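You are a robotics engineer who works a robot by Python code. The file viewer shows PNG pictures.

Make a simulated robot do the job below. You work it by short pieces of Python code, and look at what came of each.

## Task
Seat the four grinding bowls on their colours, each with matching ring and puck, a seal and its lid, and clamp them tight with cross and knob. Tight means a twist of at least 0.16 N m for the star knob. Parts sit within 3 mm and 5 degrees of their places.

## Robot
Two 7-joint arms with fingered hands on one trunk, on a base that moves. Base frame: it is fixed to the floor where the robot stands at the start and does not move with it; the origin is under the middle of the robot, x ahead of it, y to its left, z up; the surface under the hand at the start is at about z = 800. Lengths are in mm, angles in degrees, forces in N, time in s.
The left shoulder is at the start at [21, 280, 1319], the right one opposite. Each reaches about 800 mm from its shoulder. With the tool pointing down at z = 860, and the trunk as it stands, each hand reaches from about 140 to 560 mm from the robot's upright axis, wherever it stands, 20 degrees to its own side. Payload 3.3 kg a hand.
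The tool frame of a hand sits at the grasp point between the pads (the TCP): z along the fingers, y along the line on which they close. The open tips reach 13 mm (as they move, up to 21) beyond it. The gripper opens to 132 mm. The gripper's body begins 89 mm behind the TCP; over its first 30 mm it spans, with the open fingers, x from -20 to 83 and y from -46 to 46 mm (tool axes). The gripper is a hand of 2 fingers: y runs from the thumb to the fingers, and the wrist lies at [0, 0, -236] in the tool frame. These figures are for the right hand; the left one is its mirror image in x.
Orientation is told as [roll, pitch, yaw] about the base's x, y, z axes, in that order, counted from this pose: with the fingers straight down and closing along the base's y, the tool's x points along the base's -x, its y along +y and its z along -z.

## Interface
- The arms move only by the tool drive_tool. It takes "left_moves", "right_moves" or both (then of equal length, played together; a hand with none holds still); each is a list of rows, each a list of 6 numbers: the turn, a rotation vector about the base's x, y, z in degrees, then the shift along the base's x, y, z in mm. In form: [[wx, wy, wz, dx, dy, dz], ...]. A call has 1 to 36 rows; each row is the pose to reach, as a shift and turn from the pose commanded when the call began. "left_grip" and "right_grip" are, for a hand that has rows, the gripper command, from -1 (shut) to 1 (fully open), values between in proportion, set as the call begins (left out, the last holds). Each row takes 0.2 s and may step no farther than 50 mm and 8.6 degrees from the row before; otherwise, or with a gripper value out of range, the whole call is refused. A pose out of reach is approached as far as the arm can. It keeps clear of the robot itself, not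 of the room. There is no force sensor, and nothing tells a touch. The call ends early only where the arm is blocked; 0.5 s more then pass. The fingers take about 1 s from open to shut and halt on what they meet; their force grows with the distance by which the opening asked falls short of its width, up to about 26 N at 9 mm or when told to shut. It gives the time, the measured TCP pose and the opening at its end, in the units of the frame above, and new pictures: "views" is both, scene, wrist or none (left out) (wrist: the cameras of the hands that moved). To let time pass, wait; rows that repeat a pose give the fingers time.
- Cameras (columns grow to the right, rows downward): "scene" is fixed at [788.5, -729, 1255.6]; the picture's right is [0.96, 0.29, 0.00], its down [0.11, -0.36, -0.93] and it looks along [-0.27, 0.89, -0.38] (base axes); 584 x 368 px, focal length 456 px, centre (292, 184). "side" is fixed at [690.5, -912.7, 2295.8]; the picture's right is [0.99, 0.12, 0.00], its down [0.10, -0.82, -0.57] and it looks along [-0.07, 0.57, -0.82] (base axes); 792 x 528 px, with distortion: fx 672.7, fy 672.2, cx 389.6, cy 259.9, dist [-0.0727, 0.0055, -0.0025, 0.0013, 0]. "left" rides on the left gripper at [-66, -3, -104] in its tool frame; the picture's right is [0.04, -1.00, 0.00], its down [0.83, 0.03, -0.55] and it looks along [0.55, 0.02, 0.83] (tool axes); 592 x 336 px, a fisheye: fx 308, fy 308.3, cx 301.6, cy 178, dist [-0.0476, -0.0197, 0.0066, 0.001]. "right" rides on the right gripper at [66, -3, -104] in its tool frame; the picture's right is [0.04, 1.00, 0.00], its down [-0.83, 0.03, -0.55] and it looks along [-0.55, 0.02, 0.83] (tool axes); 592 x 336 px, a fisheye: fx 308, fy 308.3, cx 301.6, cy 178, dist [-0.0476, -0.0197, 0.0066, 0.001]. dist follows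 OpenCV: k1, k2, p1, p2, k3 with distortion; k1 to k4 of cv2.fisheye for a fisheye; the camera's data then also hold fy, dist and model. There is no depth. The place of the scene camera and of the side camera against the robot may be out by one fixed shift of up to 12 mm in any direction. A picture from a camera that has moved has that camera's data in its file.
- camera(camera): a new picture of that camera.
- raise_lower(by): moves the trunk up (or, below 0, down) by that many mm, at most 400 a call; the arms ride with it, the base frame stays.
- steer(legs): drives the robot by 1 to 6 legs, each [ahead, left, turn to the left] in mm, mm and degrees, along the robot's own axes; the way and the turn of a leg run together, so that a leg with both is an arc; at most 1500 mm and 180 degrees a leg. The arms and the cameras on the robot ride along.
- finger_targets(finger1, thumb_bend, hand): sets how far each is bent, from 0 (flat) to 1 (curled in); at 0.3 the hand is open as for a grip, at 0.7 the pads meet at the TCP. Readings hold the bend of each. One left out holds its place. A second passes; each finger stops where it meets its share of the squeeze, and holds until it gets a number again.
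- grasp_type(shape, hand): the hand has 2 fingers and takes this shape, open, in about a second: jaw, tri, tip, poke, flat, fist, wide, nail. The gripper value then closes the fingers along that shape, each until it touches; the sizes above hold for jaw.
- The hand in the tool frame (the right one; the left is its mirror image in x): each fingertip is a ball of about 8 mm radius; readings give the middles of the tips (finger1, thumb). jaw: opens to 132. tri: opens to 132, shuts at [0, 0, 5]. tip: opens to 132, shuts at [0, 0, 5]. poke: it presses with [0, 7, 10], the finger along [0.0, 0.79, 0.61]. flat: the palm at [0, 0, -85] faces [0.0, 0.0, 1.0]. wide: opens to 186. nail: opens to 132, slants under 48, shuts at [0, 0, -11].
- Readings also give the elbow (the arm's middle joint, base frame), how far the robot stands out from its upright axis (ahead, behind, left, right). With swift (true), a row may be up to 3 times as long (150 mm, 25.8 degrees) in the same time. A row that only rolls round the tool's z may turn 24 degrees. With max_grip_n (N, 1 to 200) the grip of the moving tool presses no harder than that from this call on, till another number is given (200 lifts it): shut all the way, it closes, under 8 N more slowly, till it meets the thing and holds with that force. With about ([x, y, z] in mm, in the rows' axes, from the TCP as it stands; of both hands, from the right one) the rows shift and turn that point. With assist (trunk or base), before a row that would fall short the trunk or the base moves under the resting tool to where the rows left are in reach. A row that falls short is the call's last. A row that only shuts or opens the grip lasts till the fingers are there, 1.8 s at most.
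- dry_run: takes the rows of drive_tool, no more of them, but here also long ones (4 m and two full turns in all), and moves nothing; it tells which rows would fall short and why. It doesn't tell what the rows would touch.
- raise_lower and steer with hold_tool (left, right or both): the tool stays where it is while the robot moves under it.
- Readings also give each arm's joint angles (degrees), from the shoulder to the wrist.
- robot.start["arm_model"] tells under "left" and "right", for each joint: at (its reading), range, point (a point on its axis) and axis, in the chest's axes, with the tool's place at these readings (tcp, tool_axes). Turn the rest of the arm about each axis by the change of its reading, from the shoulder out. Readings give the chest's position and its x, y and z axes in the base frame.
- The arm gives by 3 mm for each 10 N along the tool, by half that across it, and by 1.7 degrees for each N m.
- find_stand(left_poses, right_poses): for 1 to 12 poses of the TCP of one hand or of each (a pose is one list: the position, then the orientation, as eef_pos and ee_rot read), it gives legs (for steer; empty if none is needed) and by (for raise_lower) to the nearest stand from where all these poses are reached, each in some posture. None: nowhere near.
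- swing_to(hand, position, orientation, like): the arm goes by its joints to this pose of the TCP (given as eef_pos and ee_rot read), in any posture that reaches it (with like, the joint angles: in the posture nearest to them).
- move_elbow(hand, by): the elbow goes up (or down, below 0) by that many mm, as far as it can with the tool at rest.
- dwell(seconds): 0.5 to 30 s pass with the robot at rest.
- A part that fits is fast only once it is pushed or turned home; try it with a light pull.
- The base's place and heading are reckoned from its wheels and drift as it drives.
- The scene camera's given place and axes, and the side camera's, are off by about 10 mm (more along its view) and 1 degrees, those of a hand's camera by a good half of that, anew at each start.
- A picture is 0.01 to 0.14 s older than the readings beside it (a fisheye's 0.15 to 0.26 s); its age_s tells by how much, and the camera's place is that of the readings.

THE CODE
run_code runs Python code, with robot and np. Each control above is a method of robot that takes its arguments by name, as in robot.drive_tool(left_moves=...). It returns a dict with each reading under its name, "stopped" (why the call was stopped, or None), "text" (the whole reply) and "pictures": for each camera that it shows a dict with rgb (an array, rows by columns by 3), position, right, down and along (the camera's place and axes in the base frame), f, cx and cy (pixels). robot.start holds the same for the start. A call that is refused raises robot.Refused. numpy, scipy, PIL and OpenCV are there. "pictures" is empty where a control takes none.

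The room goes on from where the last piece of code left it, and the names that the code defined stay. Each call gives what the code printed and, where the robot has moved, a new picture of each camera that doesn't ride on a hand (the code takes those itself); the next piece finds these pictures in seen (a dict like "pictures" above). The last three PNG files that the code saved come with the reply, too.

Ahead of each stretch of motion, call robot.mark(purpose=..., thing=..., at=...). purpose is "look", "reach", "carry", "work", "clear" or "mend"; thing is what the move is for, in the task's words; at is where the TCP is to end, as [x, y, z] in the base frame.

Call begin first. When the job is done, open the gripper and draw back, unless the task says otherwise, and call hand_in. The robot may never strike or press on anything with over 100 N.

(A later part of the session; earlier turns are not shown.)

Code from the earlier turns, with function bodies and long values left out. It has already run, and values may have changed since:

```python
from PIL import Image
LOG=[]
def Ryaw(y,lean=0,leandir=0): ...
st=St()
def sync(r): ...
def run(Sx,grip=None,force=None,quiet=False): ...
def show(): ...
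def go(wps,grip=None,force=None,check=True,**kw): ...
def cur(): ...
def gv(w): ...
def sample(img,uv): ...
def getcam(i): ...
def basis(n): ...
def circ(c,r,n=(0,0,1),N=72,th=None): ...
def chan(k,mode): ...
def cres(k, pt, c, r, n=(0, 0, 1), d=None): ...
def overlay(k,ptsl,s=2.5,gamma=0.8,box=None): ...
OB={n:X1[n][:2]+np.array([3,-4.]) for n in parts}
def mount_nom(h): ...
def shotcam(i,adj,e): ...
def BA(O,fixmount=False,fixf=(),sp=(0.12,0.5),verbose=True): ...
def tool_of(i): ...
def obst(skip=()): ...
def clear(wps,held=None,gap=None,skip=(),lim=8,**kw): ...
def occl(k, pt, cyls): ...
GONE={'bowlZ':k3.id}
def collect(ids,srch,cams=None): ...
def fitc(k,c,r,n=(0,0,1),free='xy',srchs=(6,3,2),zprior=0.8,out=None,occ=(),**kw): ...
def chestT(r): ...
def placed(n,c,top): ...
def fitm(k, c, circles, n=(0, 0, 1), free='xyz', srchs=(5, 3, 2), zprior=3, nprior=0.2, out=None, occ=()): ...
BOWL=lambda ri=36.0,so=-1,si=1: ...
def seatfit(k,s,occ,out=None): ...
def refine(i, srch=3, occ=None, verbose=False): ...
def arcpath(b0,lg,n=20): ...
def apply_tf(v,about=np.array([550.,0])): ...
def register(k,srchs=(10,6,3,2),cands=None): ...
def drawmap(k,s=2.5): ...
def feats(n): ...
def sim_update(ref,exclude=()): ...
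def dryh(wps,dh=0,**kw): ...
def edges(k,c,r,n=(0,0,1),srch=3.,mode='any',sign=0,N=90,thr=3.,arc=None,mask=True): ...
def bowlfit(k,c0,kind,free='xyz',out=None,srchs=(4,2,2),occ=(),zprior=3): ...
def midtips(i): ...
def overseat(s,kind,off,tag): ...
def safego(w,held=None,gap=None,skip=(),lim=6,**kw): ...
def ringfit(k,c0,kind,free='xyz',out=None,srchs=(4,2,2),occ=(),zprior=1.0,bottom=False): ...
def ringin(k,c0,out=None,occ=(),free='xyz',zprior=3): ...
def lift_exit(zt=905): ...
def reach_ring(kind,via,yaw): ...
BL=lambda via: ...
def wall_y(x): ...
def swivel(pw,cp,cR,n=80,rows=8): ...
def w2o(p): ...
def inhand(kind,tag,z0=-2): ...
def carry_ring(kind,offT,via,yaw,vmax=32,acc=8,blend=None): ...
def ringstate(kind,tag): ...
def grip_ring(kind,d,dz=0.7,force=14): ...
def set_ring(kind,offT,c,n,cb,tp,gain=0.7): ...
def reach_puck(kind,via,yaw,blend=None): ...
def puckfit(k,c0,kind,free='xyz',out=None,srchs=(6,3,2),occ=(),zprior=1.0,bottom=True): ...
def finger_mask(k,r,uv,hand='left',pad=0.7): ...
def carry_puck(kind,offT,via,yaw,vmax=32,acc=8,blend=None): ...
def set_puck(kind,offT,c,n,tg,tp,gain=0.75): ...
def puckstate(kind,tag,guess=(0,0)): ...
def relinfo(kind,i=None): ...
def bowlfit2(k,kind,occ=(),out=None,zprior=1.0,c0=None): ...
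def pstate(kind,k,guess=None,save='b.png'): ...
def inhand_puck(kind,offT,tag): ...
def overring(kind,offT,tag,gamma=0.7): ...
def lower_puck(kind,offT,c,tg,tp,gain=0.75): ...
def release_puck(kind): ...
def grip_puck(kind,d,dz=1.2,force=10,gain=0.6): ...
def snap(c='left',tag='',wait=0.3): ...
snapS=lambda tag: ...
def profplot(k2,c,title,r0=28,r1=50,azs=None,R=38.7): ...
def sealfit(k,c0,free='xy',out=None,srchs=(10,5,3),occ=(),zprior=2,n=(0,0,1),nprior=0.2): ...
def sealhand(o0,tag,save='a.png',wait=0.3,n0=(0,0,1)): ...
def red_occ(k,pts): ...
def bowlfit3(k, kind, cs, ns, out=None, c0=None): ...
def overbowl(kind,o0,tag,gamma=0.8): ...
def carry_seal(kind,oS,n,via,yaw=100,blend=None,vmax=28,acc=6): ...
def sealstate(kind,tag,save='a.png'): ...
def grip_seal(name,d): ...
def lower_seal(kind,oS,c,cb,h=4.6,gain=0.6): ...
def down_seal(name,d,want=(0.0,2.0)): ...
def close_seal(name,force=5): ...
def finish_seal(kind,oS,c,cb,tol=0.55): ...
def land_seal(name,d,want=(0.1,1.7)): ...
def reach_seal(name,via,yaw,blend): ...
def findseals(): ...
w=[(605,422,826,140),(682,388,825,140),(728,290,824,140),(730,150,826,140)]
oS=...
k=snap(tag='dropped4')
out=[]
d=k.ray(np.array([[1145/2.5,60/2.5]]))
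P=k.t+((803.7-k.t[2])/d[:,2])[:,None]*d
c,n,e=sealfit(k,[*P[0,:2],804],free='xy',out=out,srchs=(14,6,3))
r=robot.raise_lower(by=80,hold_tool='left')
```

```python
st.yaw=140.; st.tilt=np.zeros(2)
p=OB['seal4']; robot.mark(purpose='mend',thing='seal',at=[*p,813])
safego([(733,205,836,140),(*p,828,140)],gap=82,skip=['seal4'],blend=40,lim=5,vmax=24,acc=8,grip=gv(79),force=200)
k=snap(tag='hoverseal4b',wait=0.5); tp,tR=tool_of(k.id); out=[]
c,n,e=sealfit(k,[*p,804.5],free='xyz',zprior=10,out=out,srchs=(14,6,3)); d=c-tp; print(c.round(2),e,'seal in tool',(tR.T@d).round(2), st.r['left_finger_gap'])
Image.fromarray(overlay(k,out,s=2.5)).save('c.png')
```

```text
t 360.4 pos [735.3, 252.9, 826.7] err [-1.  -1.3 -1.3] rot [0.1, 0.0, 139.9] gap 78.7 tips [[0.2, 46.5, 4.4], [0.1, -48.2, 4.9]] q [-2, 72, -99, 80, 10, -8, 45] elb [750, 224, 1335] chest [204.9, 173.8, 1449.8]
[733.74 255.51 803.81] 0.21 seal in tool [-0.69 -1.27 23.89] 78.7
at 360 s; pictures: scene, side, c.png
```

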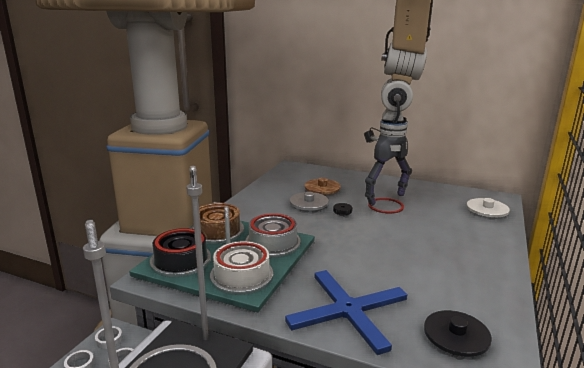

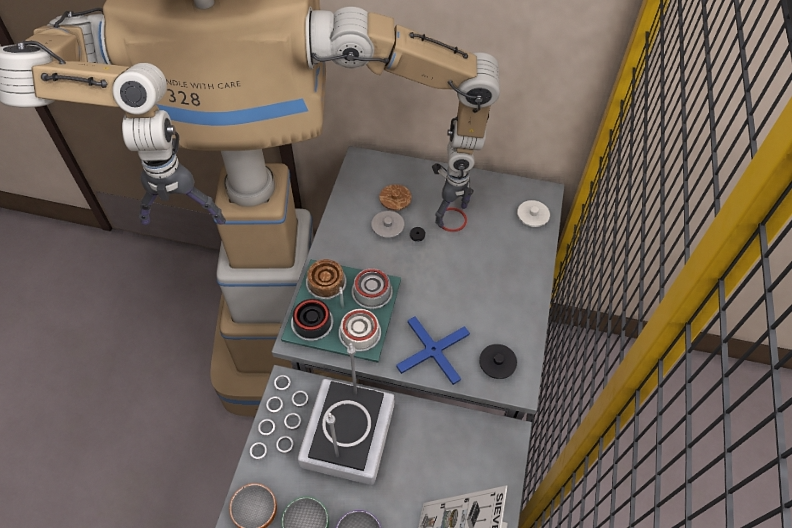

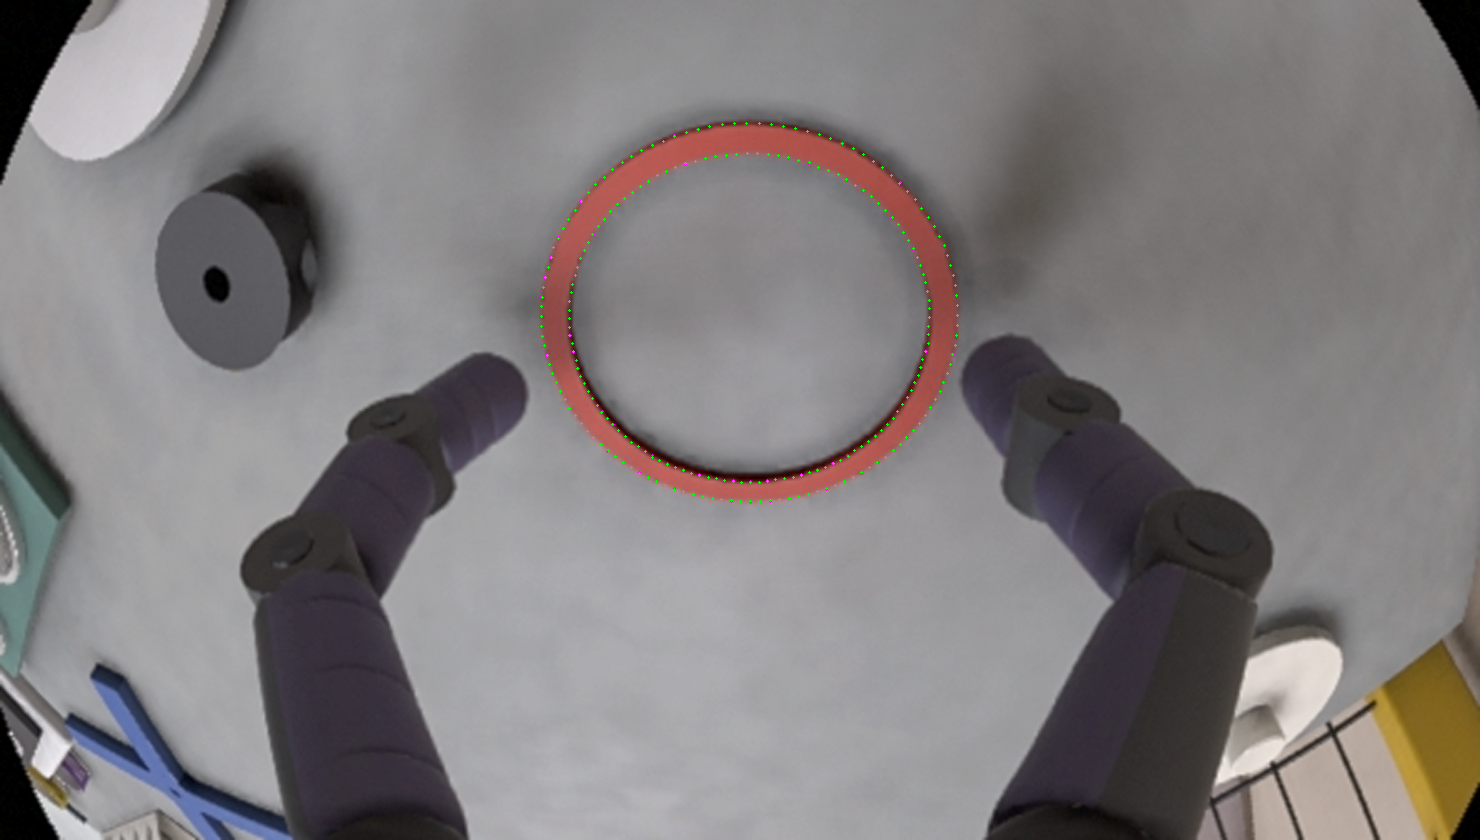

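```python
R=Ryaw(st.yaw); dd=d[:2]-(R@np.r_[0,0.3,0])[:2]
t=st.p[:2]+0.7*dd; z=st.p[2]+d[2]+9.8; print(dd,z)
go([(*t,z+6,140),(*t,z,140)],vmax=8,acc=4,vend=2)
k,c,n,o,_=sealhand([0,1,10],'atseal4b',save='a.png',wait=0.6); print(o,st.p)
```

```text
[0.43185893 1.64470301] 813.9108646272647
t 361.3 pos [736.9, 254.4, 814.8] err [ 0.3 -0.9  0.9] rot [0.1, 0.0, 139.9] gap 78.8 tips [[0.2, 46.5, 4.4], [0.1, -48.2, 4.9]] q [-2, 69, -98, 76, 10, -7, 46] elb [740, 221, 1320] chest [204.8, 173.7, 1449.8]
seal in tool [ 0.05  2.24 10.65] n [-0.004  0.008  1.   ] 0.3
[ 0.05042646  2.23889077 10.6541507 ] [736.64486139 255.32841939 813.91086463]
at 361 s; pictures: scene, side, a.png
```

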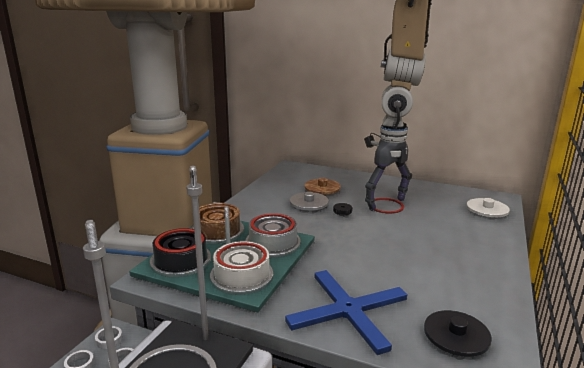

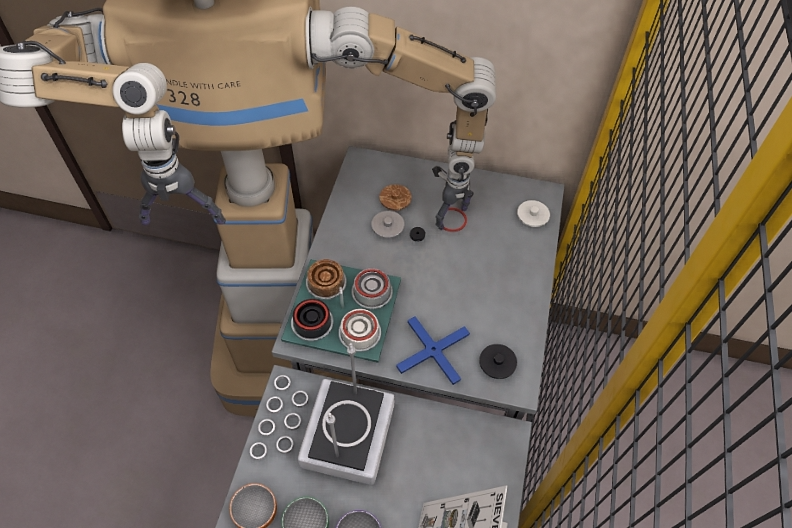

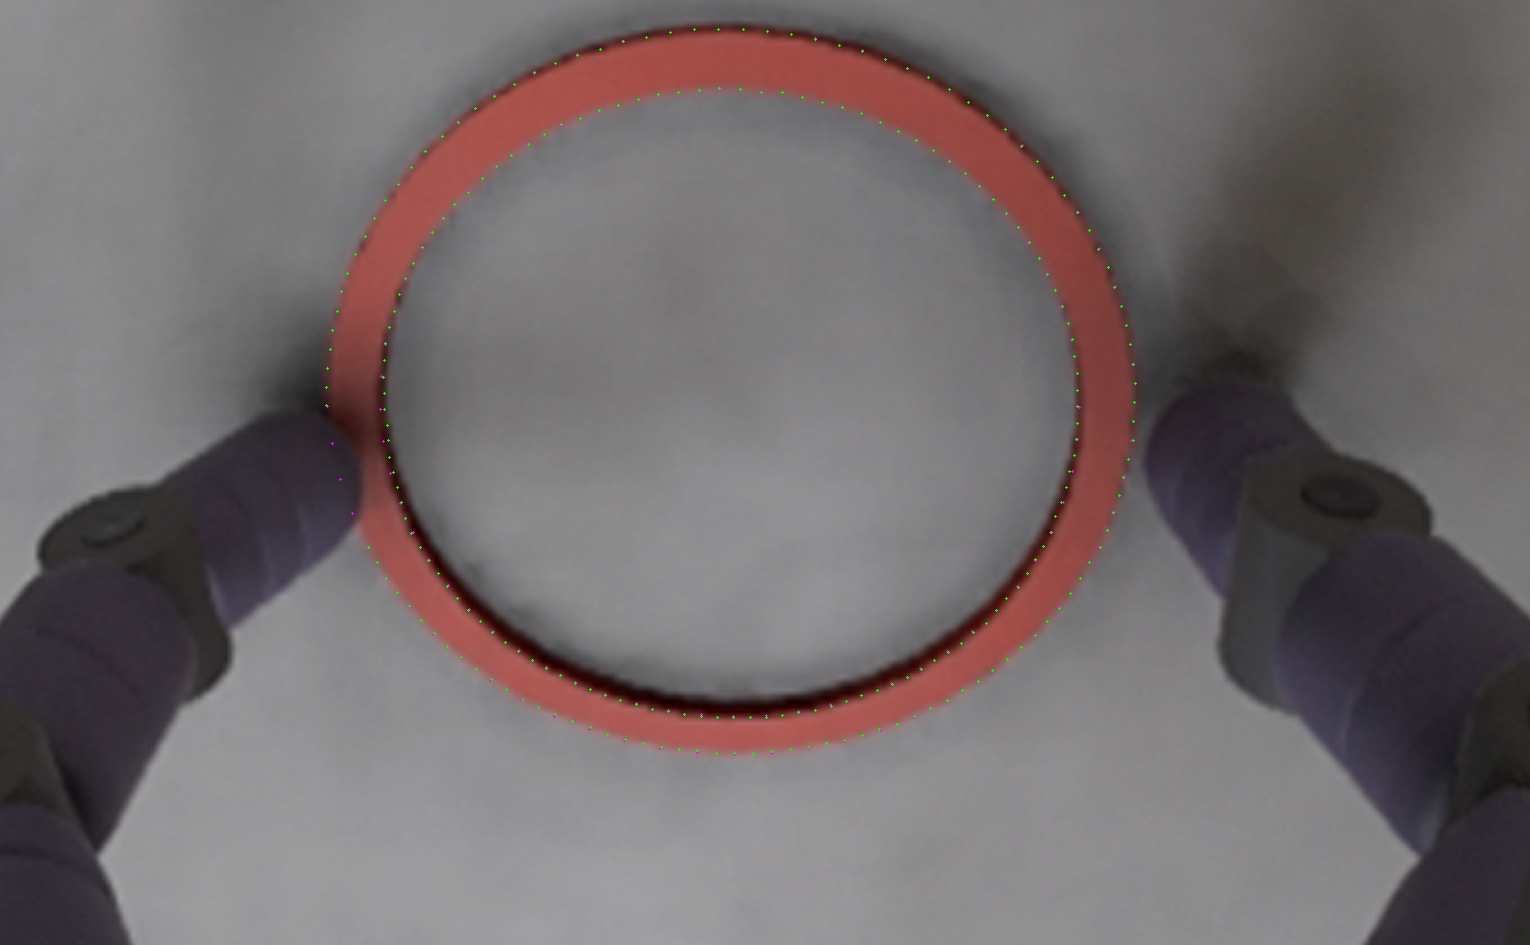

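```python
R=Ryaw(st.yaw); dd=0.6*(R@np.r_[o[0],o[1]-0.8,0])[:2]
run([cur()+[*dd,-1.1,0,0,0]])
k,c,n,o,_=sealhand([0,1,10],'at2seal4b',save='a.png',wait=0.6); print(o,st.p)
res=None
if o[2]<10.1:
    res=close_seal('seal4'); print(res, st.r['left_finger_gap'])
```

```text
t 361.8 pos [735.7, 255.5, 813.8] err [-0.4  0.9  1. ] rot [0.1, 0.0, 139.9] gap 78.8 tips [[0.2, 48.7, 4.9], [0.1, -48.2, 4.9]] q [-2, 69, -98, 75, 10, -7, 46] elb [741, 223, 1319] chest [204.7, 173.7, 1449.8]
seal in tool [0.25 1.89 9.95] n [-0.004  0.005  1.   ] 0.28
[0.25228205 1.88628765 9.95257314] [736.11309804 254.64761872 812.81086463]
t 362.7 pos [735.6, 255.5, 814.3] err [-0.5  0.9  1.5] rot [0.2, 0.0, 139.9] gap 67.9 tips [[-0.1, 39.2, 4.0], [0.0, -38.4, 1.5]] q [-2, 69, -98, 75, 10, -7, 46] elb [741, 223, 1319] chest [203.3, 173.0, 1450.0]
seal in tool [ 0.31 -0.89  9.46] n [-0.001  0.002  1.   ] 0.27
t 364.2 pos [736.2, 254.9, 826.4] err [0.1 0.3 0.6] rot [0.0, 0.0, 139.9] gap 60.8 tips [[-0.4, 35.9, -3.9], [0.0, -36.0, -6.6]] q [-2, 72, -98, 80, 10, -8, 45] elb [744, 226, 1330] chest [205.2, 173.5, 1450.4]
seal in tool [-0.34 -6.06 22.09] n [-0.006  0.006  1.   ] 0.25
seal in tool [-0.27 -6.06 22.04] n [-0.006  0.004  1.   ] 0.23
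(array([-0.00564793,  0.00441139,  0.99997432]), array([-0.27451084, -6.06277286, 22.035145  ])) 60.8
at 366 s; pictures: scene, side, a.png, b.png, c.png
```

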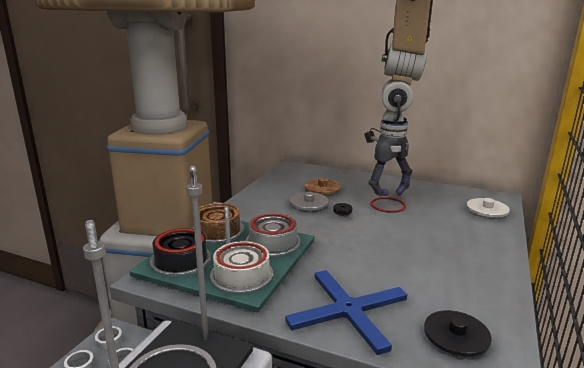

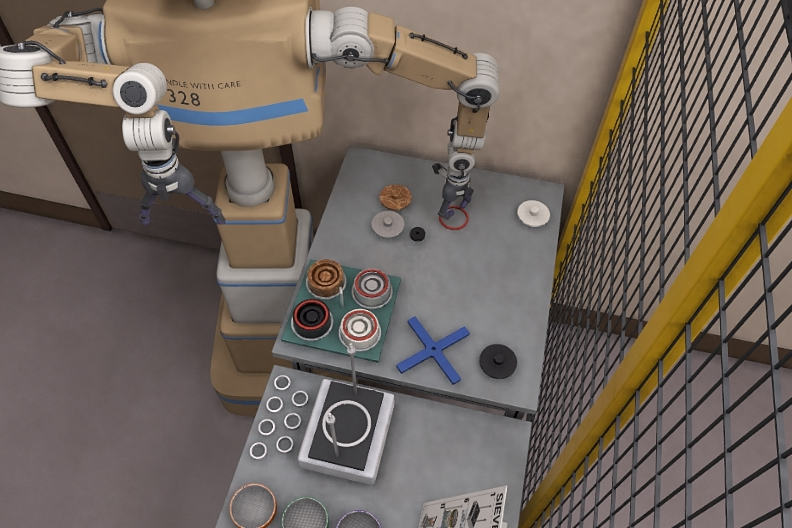

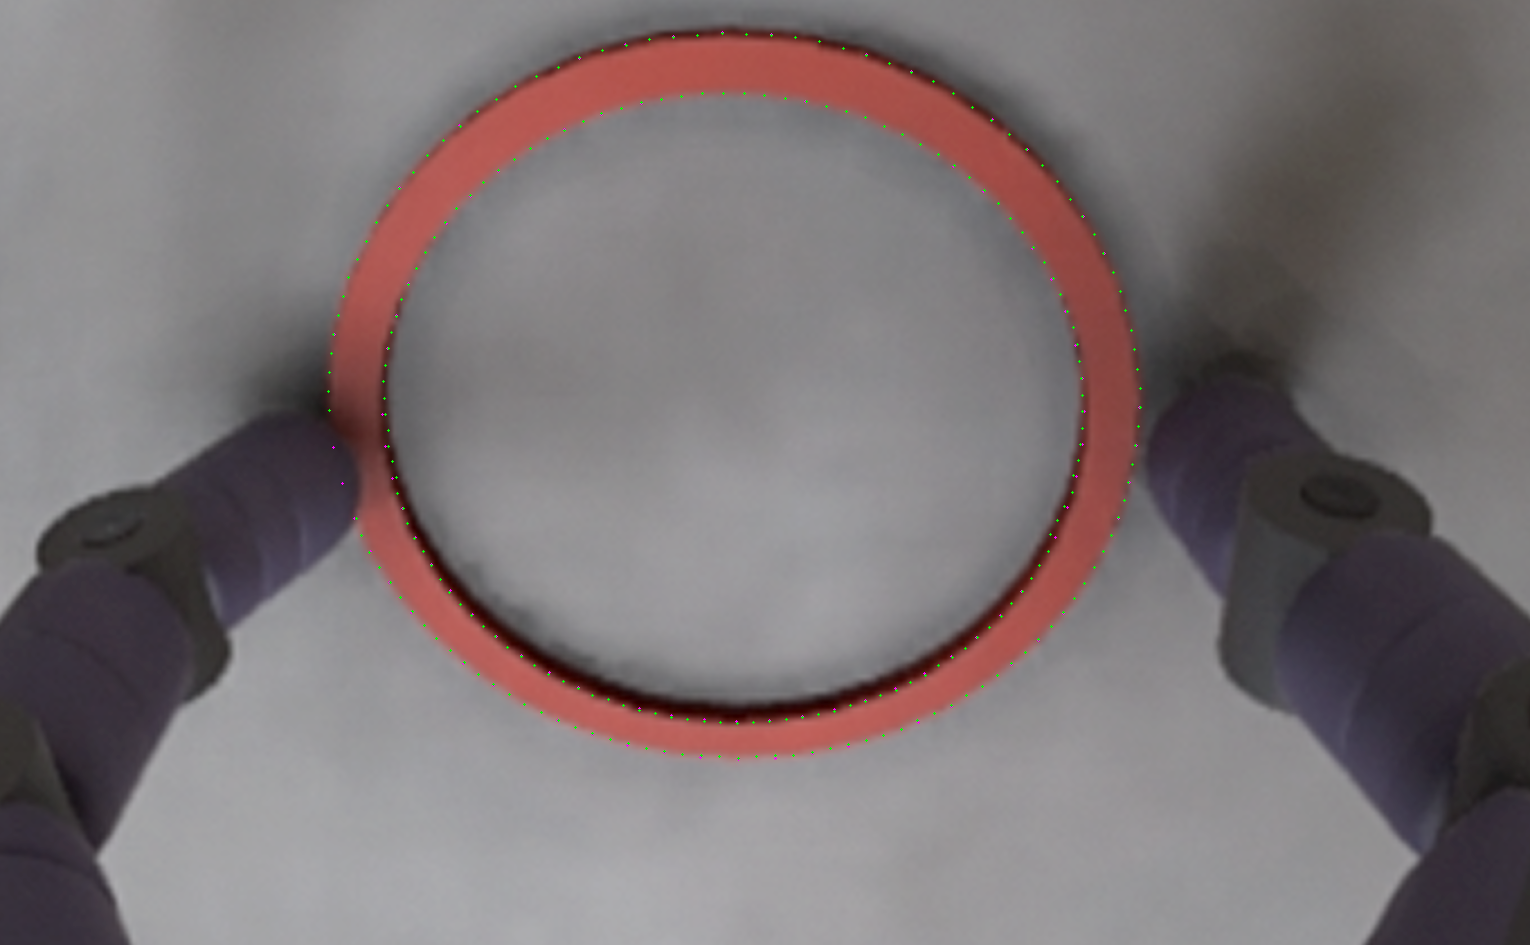

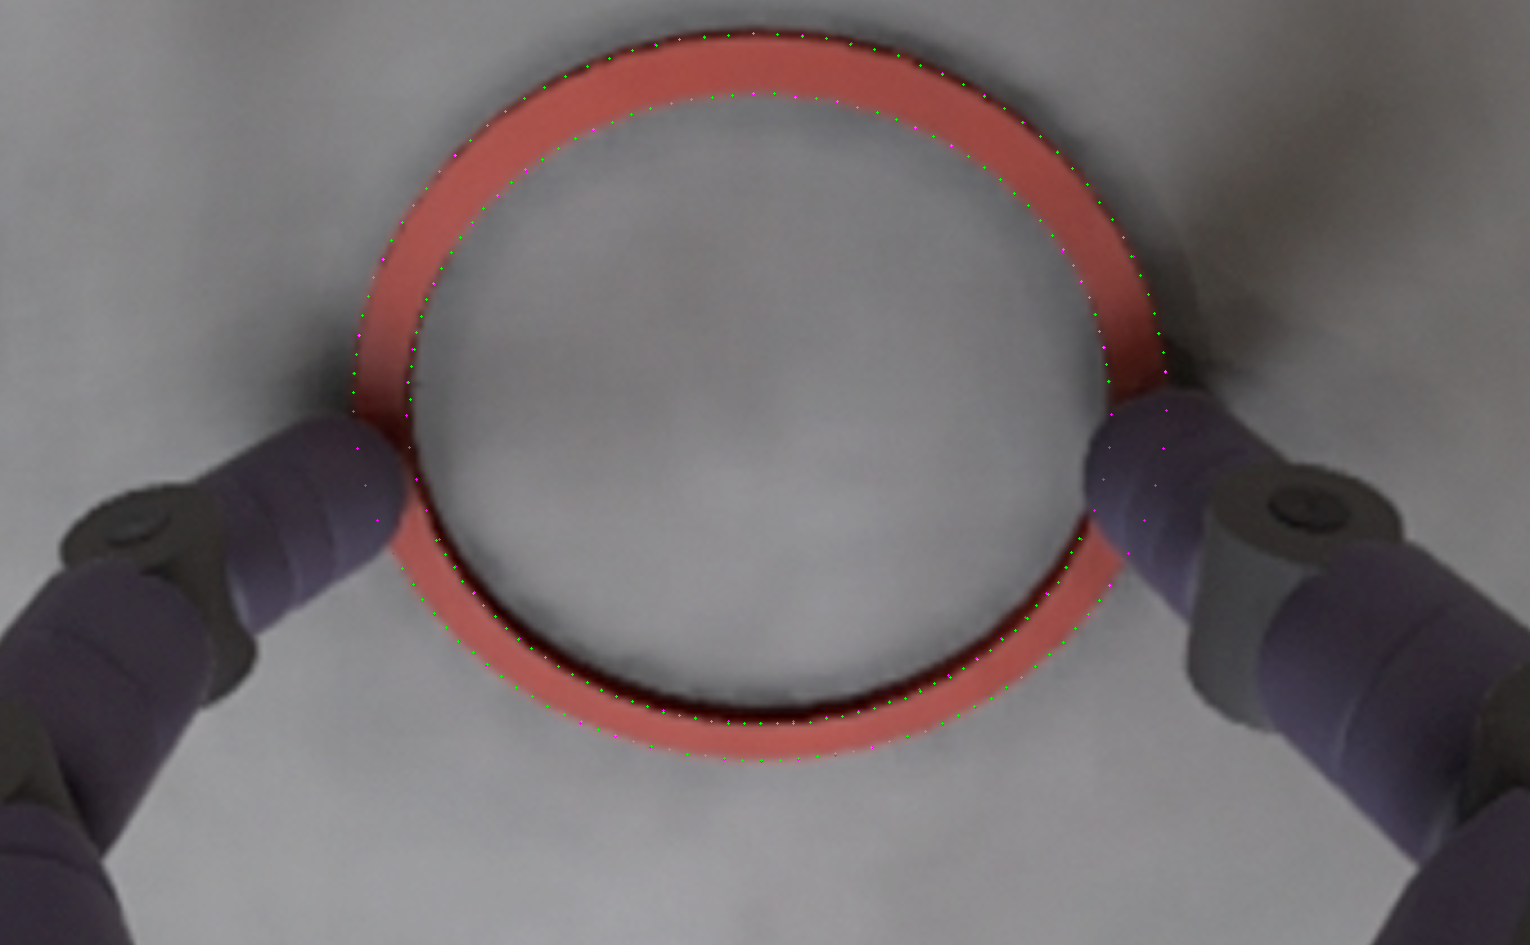

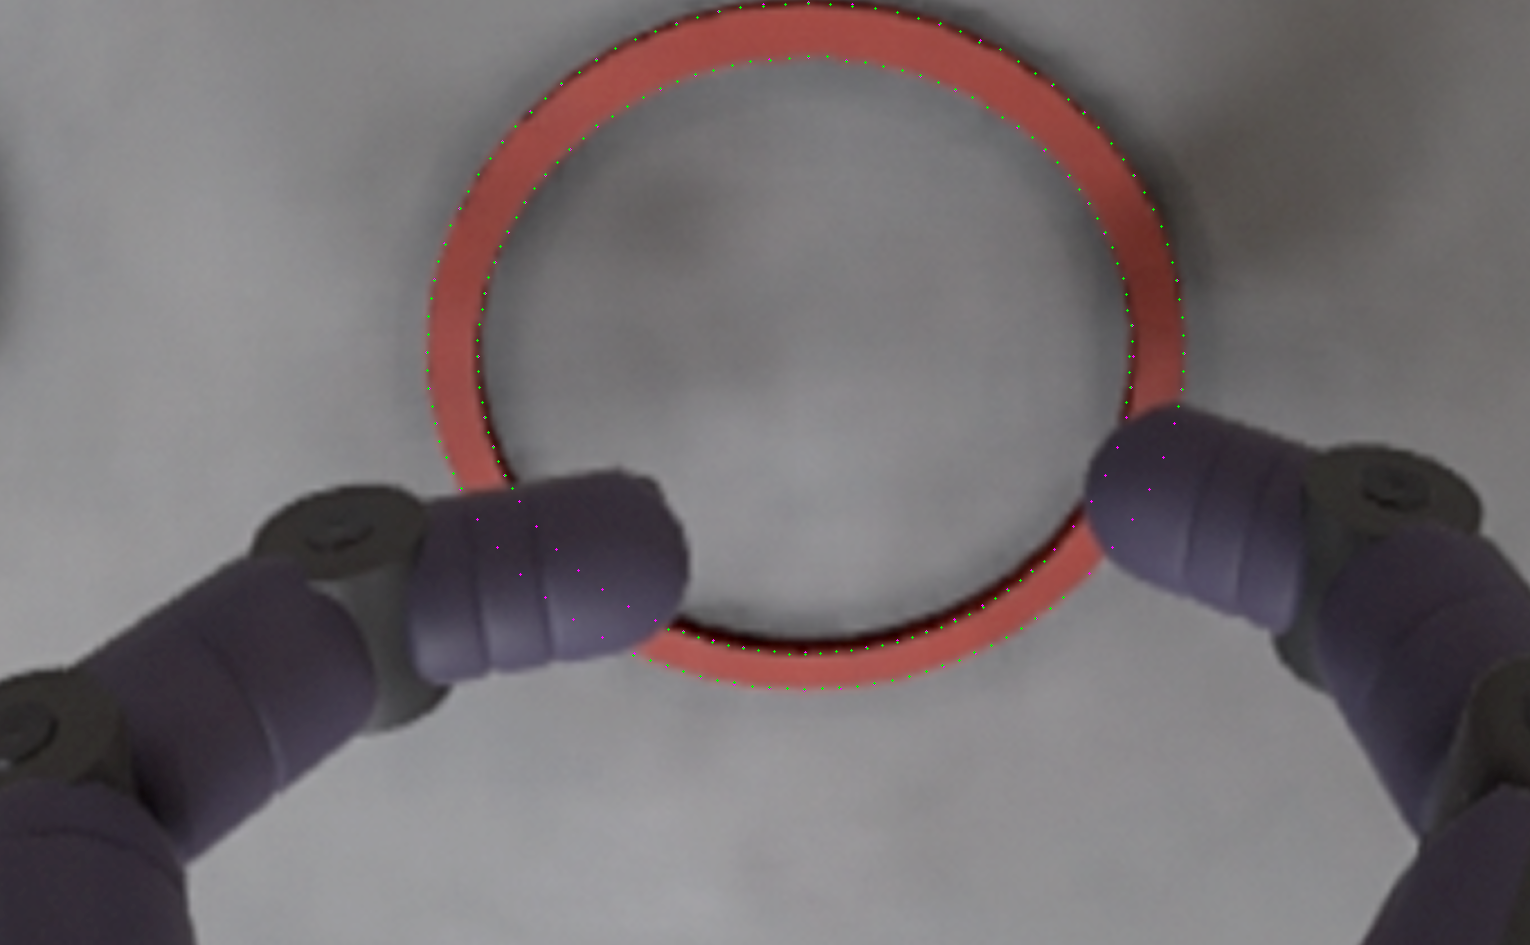

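```python
for i,r in enumerate(LOG):
    if r.get('left_shape')=='nail':
        tp=np.array(r['left_fingertips'])
        print(i,r['time'],np.round(r['left_eef_pos'],1).tolist(),'y',round(r['left_ee_rot'][2]),'gap',r['left_finger_gap'],'bend',r['left_bend'],tp[0,1:].tolist(),tp[1,1:].tolist(),'q2',round(r['left_joint angles'][1]))
```

```text
-11.0] q2 71
128 229.2 [713.2, 9.4, 801.5] y 100 gap 18.4 bend [0.71, 0.55] [17.0, -11.2] [-16.9, -11.1] q2 67
129 229.7 [713.4, 8.6, 802.2] y 100 gap 18.4 bend [0.71, 0.55] [17.0, -11.2] [-16.9, -11.1] q2 67
130 231.0 [713.5, 8.5, 802.2] y 100 gap 0.1 bend [0.75, 0.86] [6.3, -11.5] [-8.2, -10.7] q2 67
131 232.2 [714.1, 8.8, 826.4] y 100 gap 0.1 bend [0.76, 0.86] [5.1, -11.0] [-6.7, -10.3] q2 71
132 233.5 [715.1, 6.7, 801.5] y 100 gap 11.5 bend [0.72, 0.56] [14.1, -11.0] [-15.2, -11.1] q2 67
133 234.6 [714.8, 8.1, 801.5] y 100 gap 0.1 bend [0.76, 0.87] [5.7, -11.5] [-5.6, -11.6] q2 67
134 235.7 [714.0, 7.8, 814.4] y 100 gap 0.1 bend [0.76, 0.87] [5.7, -11.5] [-4.5, -13.0] q2 69
135 236.5 [706.0, 7.1, 832.5] y 100 gap 0.1 bend [0.76, 0.87] [5.7, -11.5] [-4.5, -13.0] q2 72
136 237.6 [674.9, 5.6, 835.9] y 100 gap 71.4 bend [0.48, 0.49] [44.5, 5.7] [-43.2, 3.7] q2 70
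137 238.7 [678.3, 4.7, 814.0] y 100 gap 87.3 bend [0.43, 0.44] [52.9, 5.8] [-53.5, 5.5] q2 67
138 240.0 [676.9, 2.9, 816.1] y 100 gap 71.3 bend [0.5, 0.48] [40.9, 4.5] [-43.4, 4.6] q2 67
139 241.3 [677.7, 2.8, 827.3] y 100 gap 69.6 bend [0.53, 0.5] [37.2, 1.8] [-41.3, 5.4] q2 69
140 244.7 [534.6, -17.4, 880.4] y 100 gap 69.6 bend [0.53, 0.5] [37.2, 1.8] [-41.3, 5.4] q2 51
141 245.4 [535.2, -16.7, 872.5] y 100 gap 69.6 bend [0.53, 0.5] [37.2, 1.8] [-41.3, 5.4] q2 51
142 246.2 [532.6, -16.8, 872.5] y 100 gap 69.6 bend [0.53, 0.5] [37.2, 1.8] [-41.3, 5.4] q2 50
143 247.6 [533.2, -17.2, 871.5] y 100 gap 92.5 bend [0.42, 0.43] [53.8, 6.0] [-53.8, 4.9] q2 51
144 250.8 [814.7, 279.7, 834.0] y 115 gap 92.3 bend [0.42, 0.43] [53.8, 6.0] [-53.8, 4.9] q2 86
145 252.0 [815.0, 281.3, 813.3] y 115 gap 92.1 bend [0.42, 0.42] [54.8, 5.2] [-53.8, 4.9] q2 81
146 252.7 [815.3, 280.9, 812.9] y 115 gap 86.4 bend [0.44, 0.43] [52.3, 5.8] [-51.2, 4.9] q2 81
147 254.0 [814.9, 283.1, 825.1] y 115 gap 67.6 bend [0.57, 0.44] [34.3, -7.9] [-52.9, 4.7] q2 84
148 255.7 [814.8, 283.2, 825.0] y 115 gap 87.0 bend [0.43, 0.44] [52.2, 5.1] [-52.9, 4.7] q2 84
149 256.6 [814.8, 282.1, 815.7] y 115 gap 87.9 bend [0.43, 0.44] [53.3, 5.6] [-52.9, 4.7] q2 82
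150 257.3 [815.6, 281.9, 814.4] y 115 gap 87.9 bend [0.43, 0.44] [53.3, 5.6] [-52.9, 4.7] q2 82
151 258.4 [816.1, 280.8, 814.7] y 115 gap 74.1 bend [0.5, 0.47] [42.5, 3.8] [-47.3, 4.8] q2 82
152 259.7 [815.8, 281.2, 825.6] y 115 gap 68.0 bend [0.54, 0.5] [36.0, -0.2] [-42.5, 4.8] q2 84
153 265.0 [516.4, -138.9, 879.2] y 100 gap 0.2 bend [0.76, 0.87] [3.9, -10.9] [-7.5, -11.7] q2 34
154 265.8 [516.1, -140.7, 871.8] y 100 gap 0.2 bend [0.76, 0.87] [3.9, -10.9] [-7.5, -11.7] q2 33
155 267.0 [542.0, -117.7, 899.3] y 100 gap 0.2 bend [0.76, 0.87] [3.9, -10.9] [-7.5, -11.7] q2 44
156 269.5 [777.4, 170.7, 830.5] y 109 gap 88.3 bend [0.43, 0.44] [52.2, 5.6] [-53.8, 5.5] q2 88
157 270.7 [776.3, 173.6, 814.7] y 110 gap 88.3 bend [0.43, 0.44] [52.2, 5.6] [-53.8, 5.5] q2 85
158 271.0 [776.3, 173.5, 814.8] y 110 gap 88.3 bend [0.43, 0.44] [52.2, 5.6] [-53.8, 5.5] q2 85
159 272.5 [776.3, 173.4, 814.8] y 110 gap 57.6 bend [0.56, 0.4] [34.6, -5.3] [-36.5, -4.5] q2 85
160 273.8 [780.0, 172.8, 814.7] y 110 gap 90.8 bend [0.41, 0.43] [55.4, 4.7] [-55.7, 4.4] q2 84
161 274.2 [780.4, 173.5, 813.6] y 110 gap 90.7 bend [0.41, 0.43] [55.4, 4.7] [-55.7, 4.4] q2 84
162 274.9 [779.9, 173.5, 813.9] y 110 gap 85.6 bend [0.44, 0.44] [50.9, 5.1] [-49.8, 5.4] q2 84
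163 275.6 [779.6, 172.2, 813.9] y 110 gap 93.0 bend [0.41, 0.43] [56.2, 4.4] [-54.6, 5.5] q2 84
164 276.0 [779.7, 172.2, 813.9] y 110 gap 92.9 bend [0.42, 0.41] [55.4, 5.5] [-54.3, 3.8] q2 84
165 281.5 [781.1, 172.6, 814.3] y 110 gap 53.7 bend [0.8, 0.35] [-2.3, -14.3] [-59.0, 6.4] q2 84
166 283.5 [779.5, 173.0, 821.7] y 110 gap 56.3 bend [0.8, 0.33] [-2.3, -14.3] [-57.6, 5.6] q2 86
167 284.6 [779.9, 173.1, 822.4] y 110 gap 68.2 bend [0.5, 0.45] [42.6, 1.6] [-43.2, 1.8] q2 86
168 285.5 [781.1, 174.1, 813.0] y 110 gap 67.5 bend [0.5, 0.45] [42.6, 1.6] [-42.3, 2.0] q2 84
169 286.4 [782.6, 173.5, 818.5] y 110 gap 67.5 bend [0.5, 0.45] [42.6, 1.6] [-42.3, 2.0] q2 85
170 287.2 [783.9, 172.7, 819.4] y 110 gap 79.2 bend [0.46, 0.46] [47.6, 4.8] [-48.0, 5.1] q2 86
171 288.2 [783.3, 174.8, 815.0] y 110 gap 79.1 bend [0.46, 0.46] [47.6, 4.8] [-48.0, 5.1] q2 84
172 289.2 [783.3, 175.7, 815.0] y 110 gap 68.3 bend [0.51, 0.45] [38.8, 4.2] [-38.8, 0.7] q2 84
173 290.4 [782.8, 174.6, 826.2] y 110 gap 68.3 bend [0.51, 0.45] [38.8, 4.2] [-38.8, 0.7] q2 87
174 295.5 [521.0, -138.9, 880.2] y 100 gap 68.4 bend [0.52, 0.45] [38.8, 4.2] [-38.8, 0.7] q2 39
175 296.5 [520.4, -140.7, 871.3] y 100 gap 68.4 bend [0.52, 0.45] [38.8, 4.2] [-38.8, 0.7] q2 39
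176 297.2 [520.3, -138.2, 871.4] y 100 gap 68.4 bend [0.52, 0.45] [38.8, 4.2] [-38.8, 0.7] q2 39
177 297.5 [520.3, -138.3, 871.5] y 100 gap 68.4 bend [0.52, 0.45] [38.8, 4.2] [-38.8, 0.7] q2 39
178 297.9 [520.8, -140.0, 871.2] y 100 gap 68.4 bend [0.52, 0.45] [38.8, 4.2] [-38.8, 0.7] q2 39
179 299.3 [520.7, -140.0, 871.3] y 100 gap 76.9 bend [0.47, 0.47] [46.3, 4.7] [-48.5, 4.5] q2 39
180 303.5 [828.3, 379.9, 827.7] y 140 gap 80.0 bend [0.46, 0.46] [48.8, 5.8] [-49.3, 5.0] q2 73
181 304.6 [829.1, 382.6, 818.7] y 140 gap 80.0 bend [0.46, 0.46] [48.8, 5.8] [-49.3, 5.0] q2 70
182 305.1 [829.1, 384.6, 815.4] y 140 gap 80.1 bend [0.46, 0.46] [48.8, 5.8] [-49.3, 5.0] q2 70
183 305.8 [828.5, 383.4, 814.5] y 140 gap 79.7 bend [0.46, 0.46] [48.8, 5.8] [-49.3, 5.0] q2 69
184 306.7 [829.5, 383.9, 815.2] y 140 gap 70.1 bend [0.52, 0.49] [39.6, 3.3] [-39.6, 4.0] q2 69
185 308.8 [827.7, 382.1, 825.9] y 140 gap 69.8 bend [0.52, 0.49] [39.6, 3.3] [-39.0, 3.3] q2 72
186 316.3 [396.6, -120.4, 881.7] y 100 gap 0.0 bend [0.76, 0.87] [4.5, -10.9] [-8.9, -11.3] q2 20
187 317.7 [489.0, -130.8, 902.8] y 100 gap 0.0 bend [0.76, 0.87] [4.5, -10.9] [-8.9, -11.3] q2 35
188 320.5 [750.2, 182.6, 829.6] y 100 gap 79.7 bend [0.46, 0.46] [46.4, 4.6] [-48.2, 4.9] q2 88
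189 321.4 [751.9, 182.1, 814.5] y 100 gap 79.7 bend [0.46, 0.46] [46.4, 4.6] [-48.2, 4.9] q2 84
190 321.9 [751.5, 182.1, 814.8] y 100 gap 79.7 bend [0.46, 0.46] [46.4, 4.6] [-48.2, 4.9] q2 84
191 322.8 [751.5, 182.0, 814.8] y 100 gap 60.0 bend [0.56, 0.42] [34.6, -6.0] [-36.7, -4.7] q2 84
192 324.9 [752.3, 181.0, 820.2] y 100 gap 2.1 bend [0.75, 0.58] [6.0, -10.3] [-12.8, -10.9] q2 86
193 326.1 [752.4, 181.1, 820.2] y 100 gap 78.6 bend [0.46, 0.47] [48.1, 4.7] [-47.5, 3.5] q2 86
194 327.3 [752.9, 181.9, 814.3] y 100 gap 78.7 bend [0.46, 0.47] [48.1, 4.7] [-47.5, 3.5] q2 84
195 328.2 [753.4, 182.6, 816.5] y 100 gap 68.7 bend [0.51, 0.45] [38.6, 3.0] [-39.6, 1.0] q2 84
196 329.8 [753.4, 181.8, 826.1] y 100 gap 68.7 bend [0.51, 0.45] [39.9, 3.6] [-39.2, -0.5] q2 87
197 336.0 [398.4, -122.1, 878.3] y 100 gap 68.1 bend [0.52, 0.45] [38.7, 4.3] [-39.2, -0.5] q2 22
198 337.1 [396.2, -122.1, 870.0] y 100 gap 68.1 bend [0.52, 0.45] [38.7, 4.3] [-39.2, -0.5] q2 21
199 339.6 [396.1, -121.5, 871.1] y 100 gap 79.1 bend [0.47, 0.45] [45.3, 5.2] [-50.3, 4.3] q2 21
200 345.0 [525.4, 424.5, 831.2] y 140 gap 79.0 bend [0.46, 0.46] [47.2, 5.0] [-48.1, 5.7] q2 52
201 346.0 [522.5, 423.6, 815.3] y 140 gap 79.0 bend [0.46, 0.46] [47.2, 5.0] [-48.1, 5.7] q2 51
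202 346.6 [523.3, 426.1, 814.0] y 140 gap 79.1 bend [0.46, 0.46] [48.3, 5.0] [-48.1, 5.7] q2 50
203 347.6 [522.3, 425.4, 812.6] y 140 gap 68.9 bend [0.52, 0.47] [38.9, 3.0] [-40.4, 3.2] q2 50
204 349.2 [524.1, 423.9, 825.6] y 140 gap 68.0 bend [0.52, 0.46] [38.9, 3.0] [-39.5, 1.8] q2 52
205 354.5 [729.7, 150.6, 827.9] y 140 gap 41.9 bend [0.66, 0.42] [23.1, -10.7] [-40.6, -0.6] q2 86
206 360.4 [735.3, 252.9, 826.7] y 140 gap 78.7 bend [0.46, 0.46] [46.5, 4.4] [-48.2, 4.9] q2 72
207 361.3 [736.9, 254.4, 814.8] y 140 gap 78.8 bend [0.46, 0.46] [46.5, 4.4] [-48.2, 4.9] q2 69
208 361.8 [735.7, 255.5, 813.8] y 140 gap 78.8 bend [0.46, 0.46] [48.7, 4.9] [-48.2, 4.9] q2 69
209 362.7 [735.6, 255.5, 814.3] y 140 gap 67.9 bend [0.51, 0.45] [39.2, 4.0] [-38.4, 1.5] q2 69
210 364.2 [736.2, 254.9, 826.4] y 140 gap 60.8 bend [0.55, 0.43] [35.9, -3.9] [-36.0, -6.6] q2 72
at 366 s; pictures: none, as the robot has not moved
```

```python
o=res[1]; OB['seal4']=(st.p+Ryaw(140)@o)[:2]
robot.mark(purpose='mend',thing='seal',at=[*OB['seal4'],812])
R=Ryaw(140); dd=(R@np.r_[o[0],o[1]+0.3,0])[:2]; print(dd)
p0=cur()
run([p0+[*(f*0.85*dd),0,0,0,0] for f in (0.25,0.55,0.8,1.0)],grip=gv(79),force=200)
k,c,n,o,_=sealhand([0,-1,22],'hov3seal4',save=None,wait=0.7); print(o,st.r['left_finger_gap'])
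dd=(R@np.r_[o[0],o[1]+0.3,0])[:2]; t=st.p[:2]+0.6*dd; z=st.p[2]-o[2]+9.0; print(z)
go([(*t,z+5,140),(*t,z,140)],vmax=8,acc=4,vend=2)
k,c,n,o,_=sealhand([0,0,10],'at3seal4',save='a.png',wait=0.6); print(o,st.p)
```

```text
[3.49395149 4.59099229]
t 367.8 pos [740.1, 258.9, 826.2] err [1.  0.4 0.4] rot [0.0, 0.0, 139.9] gap 79.5 tips [[-1.1, 46.6, 5.2], [-0.2, -46.3, 4.4]] q [-3, 71, -98, 78, 11, -7, 45] elb [747, 226, 1332] chest [205.2, 173.5, 1450.4]
seal in tool [-0.75 -0.01 21.34] n [-0.004  0.007  1.   ] 0.25
[-0.74708964 -0.00788857 21.34143191] 79.5
813.4694327129198
t 368.9 pos [738.7, 258.5, 813.7] err [ 0.1 -0.2  0.2] rot [0.1, 0.0, 139.9] gap 78.4 tips [[0.1, 47.8, 5.0], [-0.2, -46.3, 4.4]] q [-3, 69, -98, 75, 11, -6, 46] elb [738, 223, 1320] chest [205.0, 173.5, 1450.4]
seal in tool [ 1.13 -0.3   9.29] n [-0.002  0.005  1.   ] 0.29
[ 1.12766231 -0.29503864  9.28609112] [738.62691512 258.70383194 813.46943271]
at 369 s; pictures: scene, side, a.png
```

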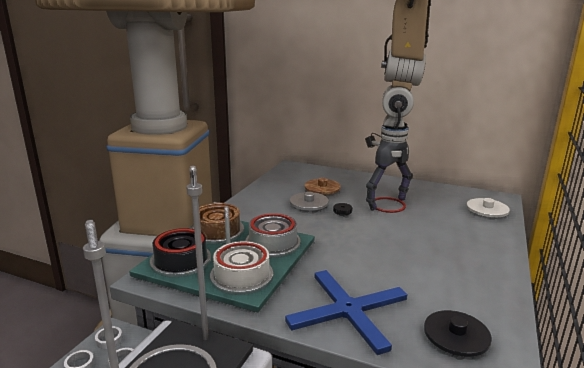

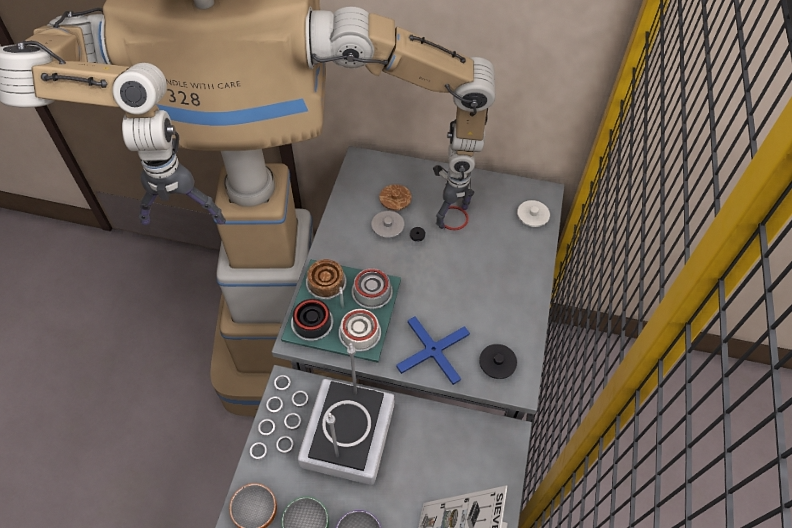

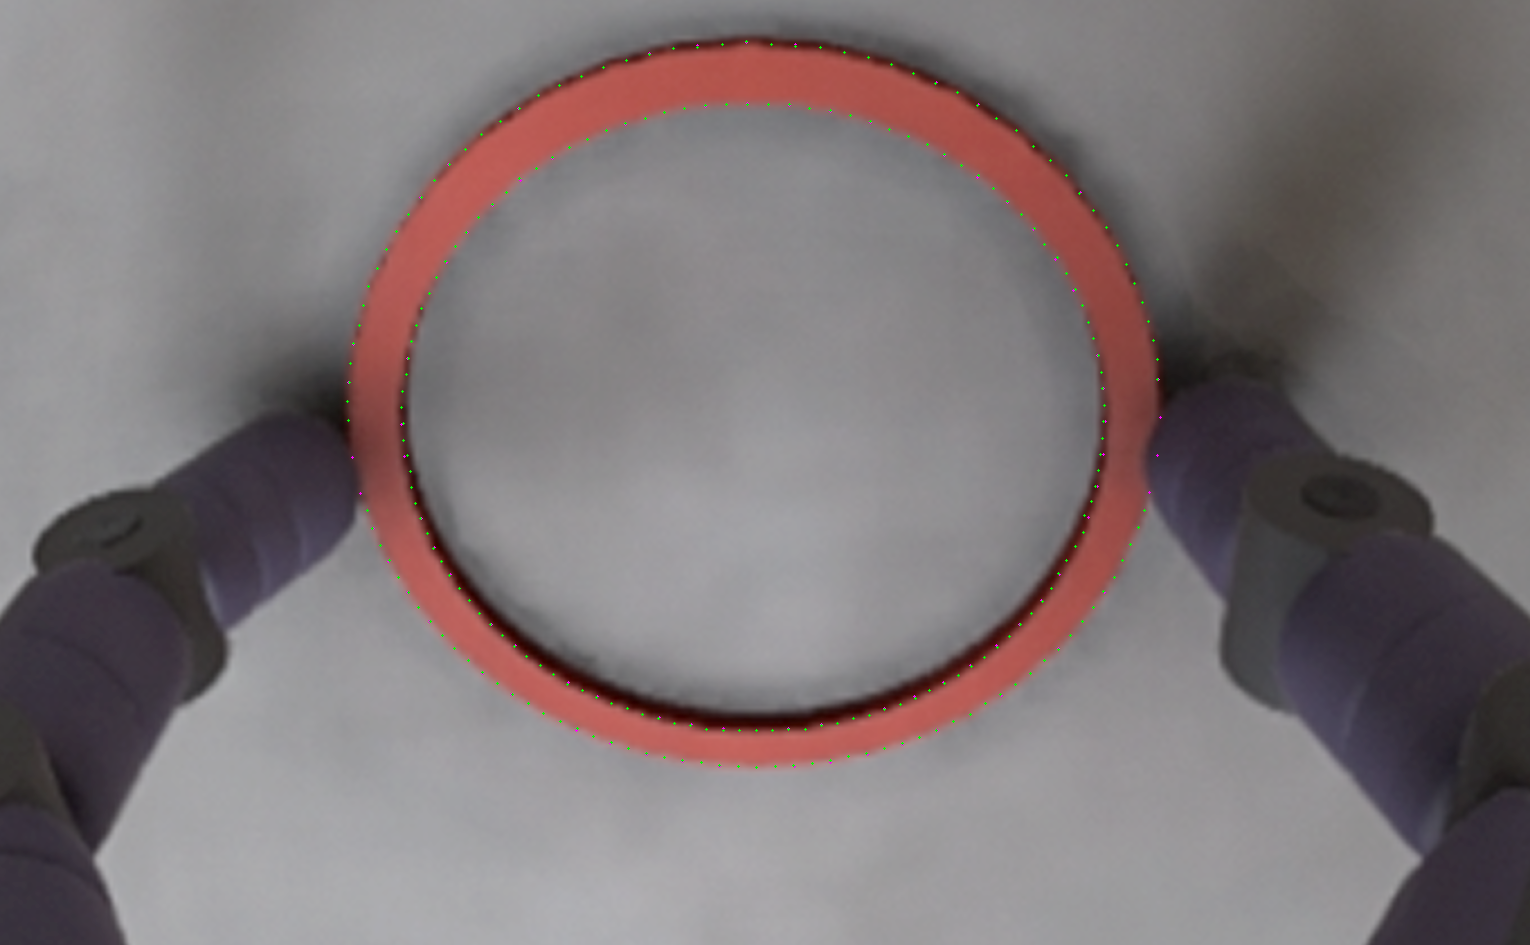

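```python
res=close_seal('seal4'); print(res, st.r['left_finger_gap'])
```

```text
t 370.0 pos [737.5, 259.8, 815.1] err [-1.1  1.1  1.6] rot [-0.3, -0.1, 140.0] gap 67.4 tips [[0.2, 38.3, -0.3], [0.1, -40.6, 4.4]] q [-3, 69, -98, 75, 10, -7, 46] elb [742, 224, 1321] chest [204.7, 173.3, 1450.4]
seal in tool [ 0.88 -3.63  8.79] n [0.008 0.013 1.   ] 0.31
t 371.2 pos [739.2, 259.8, 825.9] err [ 0.6  1.1 -0.6] rot [-0.1, -0.1, 139.9] gap 67.4 tips [[-0.5, 37.4, 0.1], [0.1, -40.6, 4.4]] q [-3, 71, -98, 79, 11, -8, 45] elb [742, 228, 1334] chest [205.2, 173.5, 1450.4]
seal in tool [ 0.85 -4.48  9.22] n [0.023 0.035 0.999] 0.3
seal in tool [ 0.85 -4.48  9.21] n [0.022 0.035 0.999] 0.31
(array([0.0222678 , 0.03504176, 0.99913774]), array([ 0.85463815, -4.48278418,  9.2148848 ])) 67.4
at 371 s; pictures: scene, side, b.png, c.png
```

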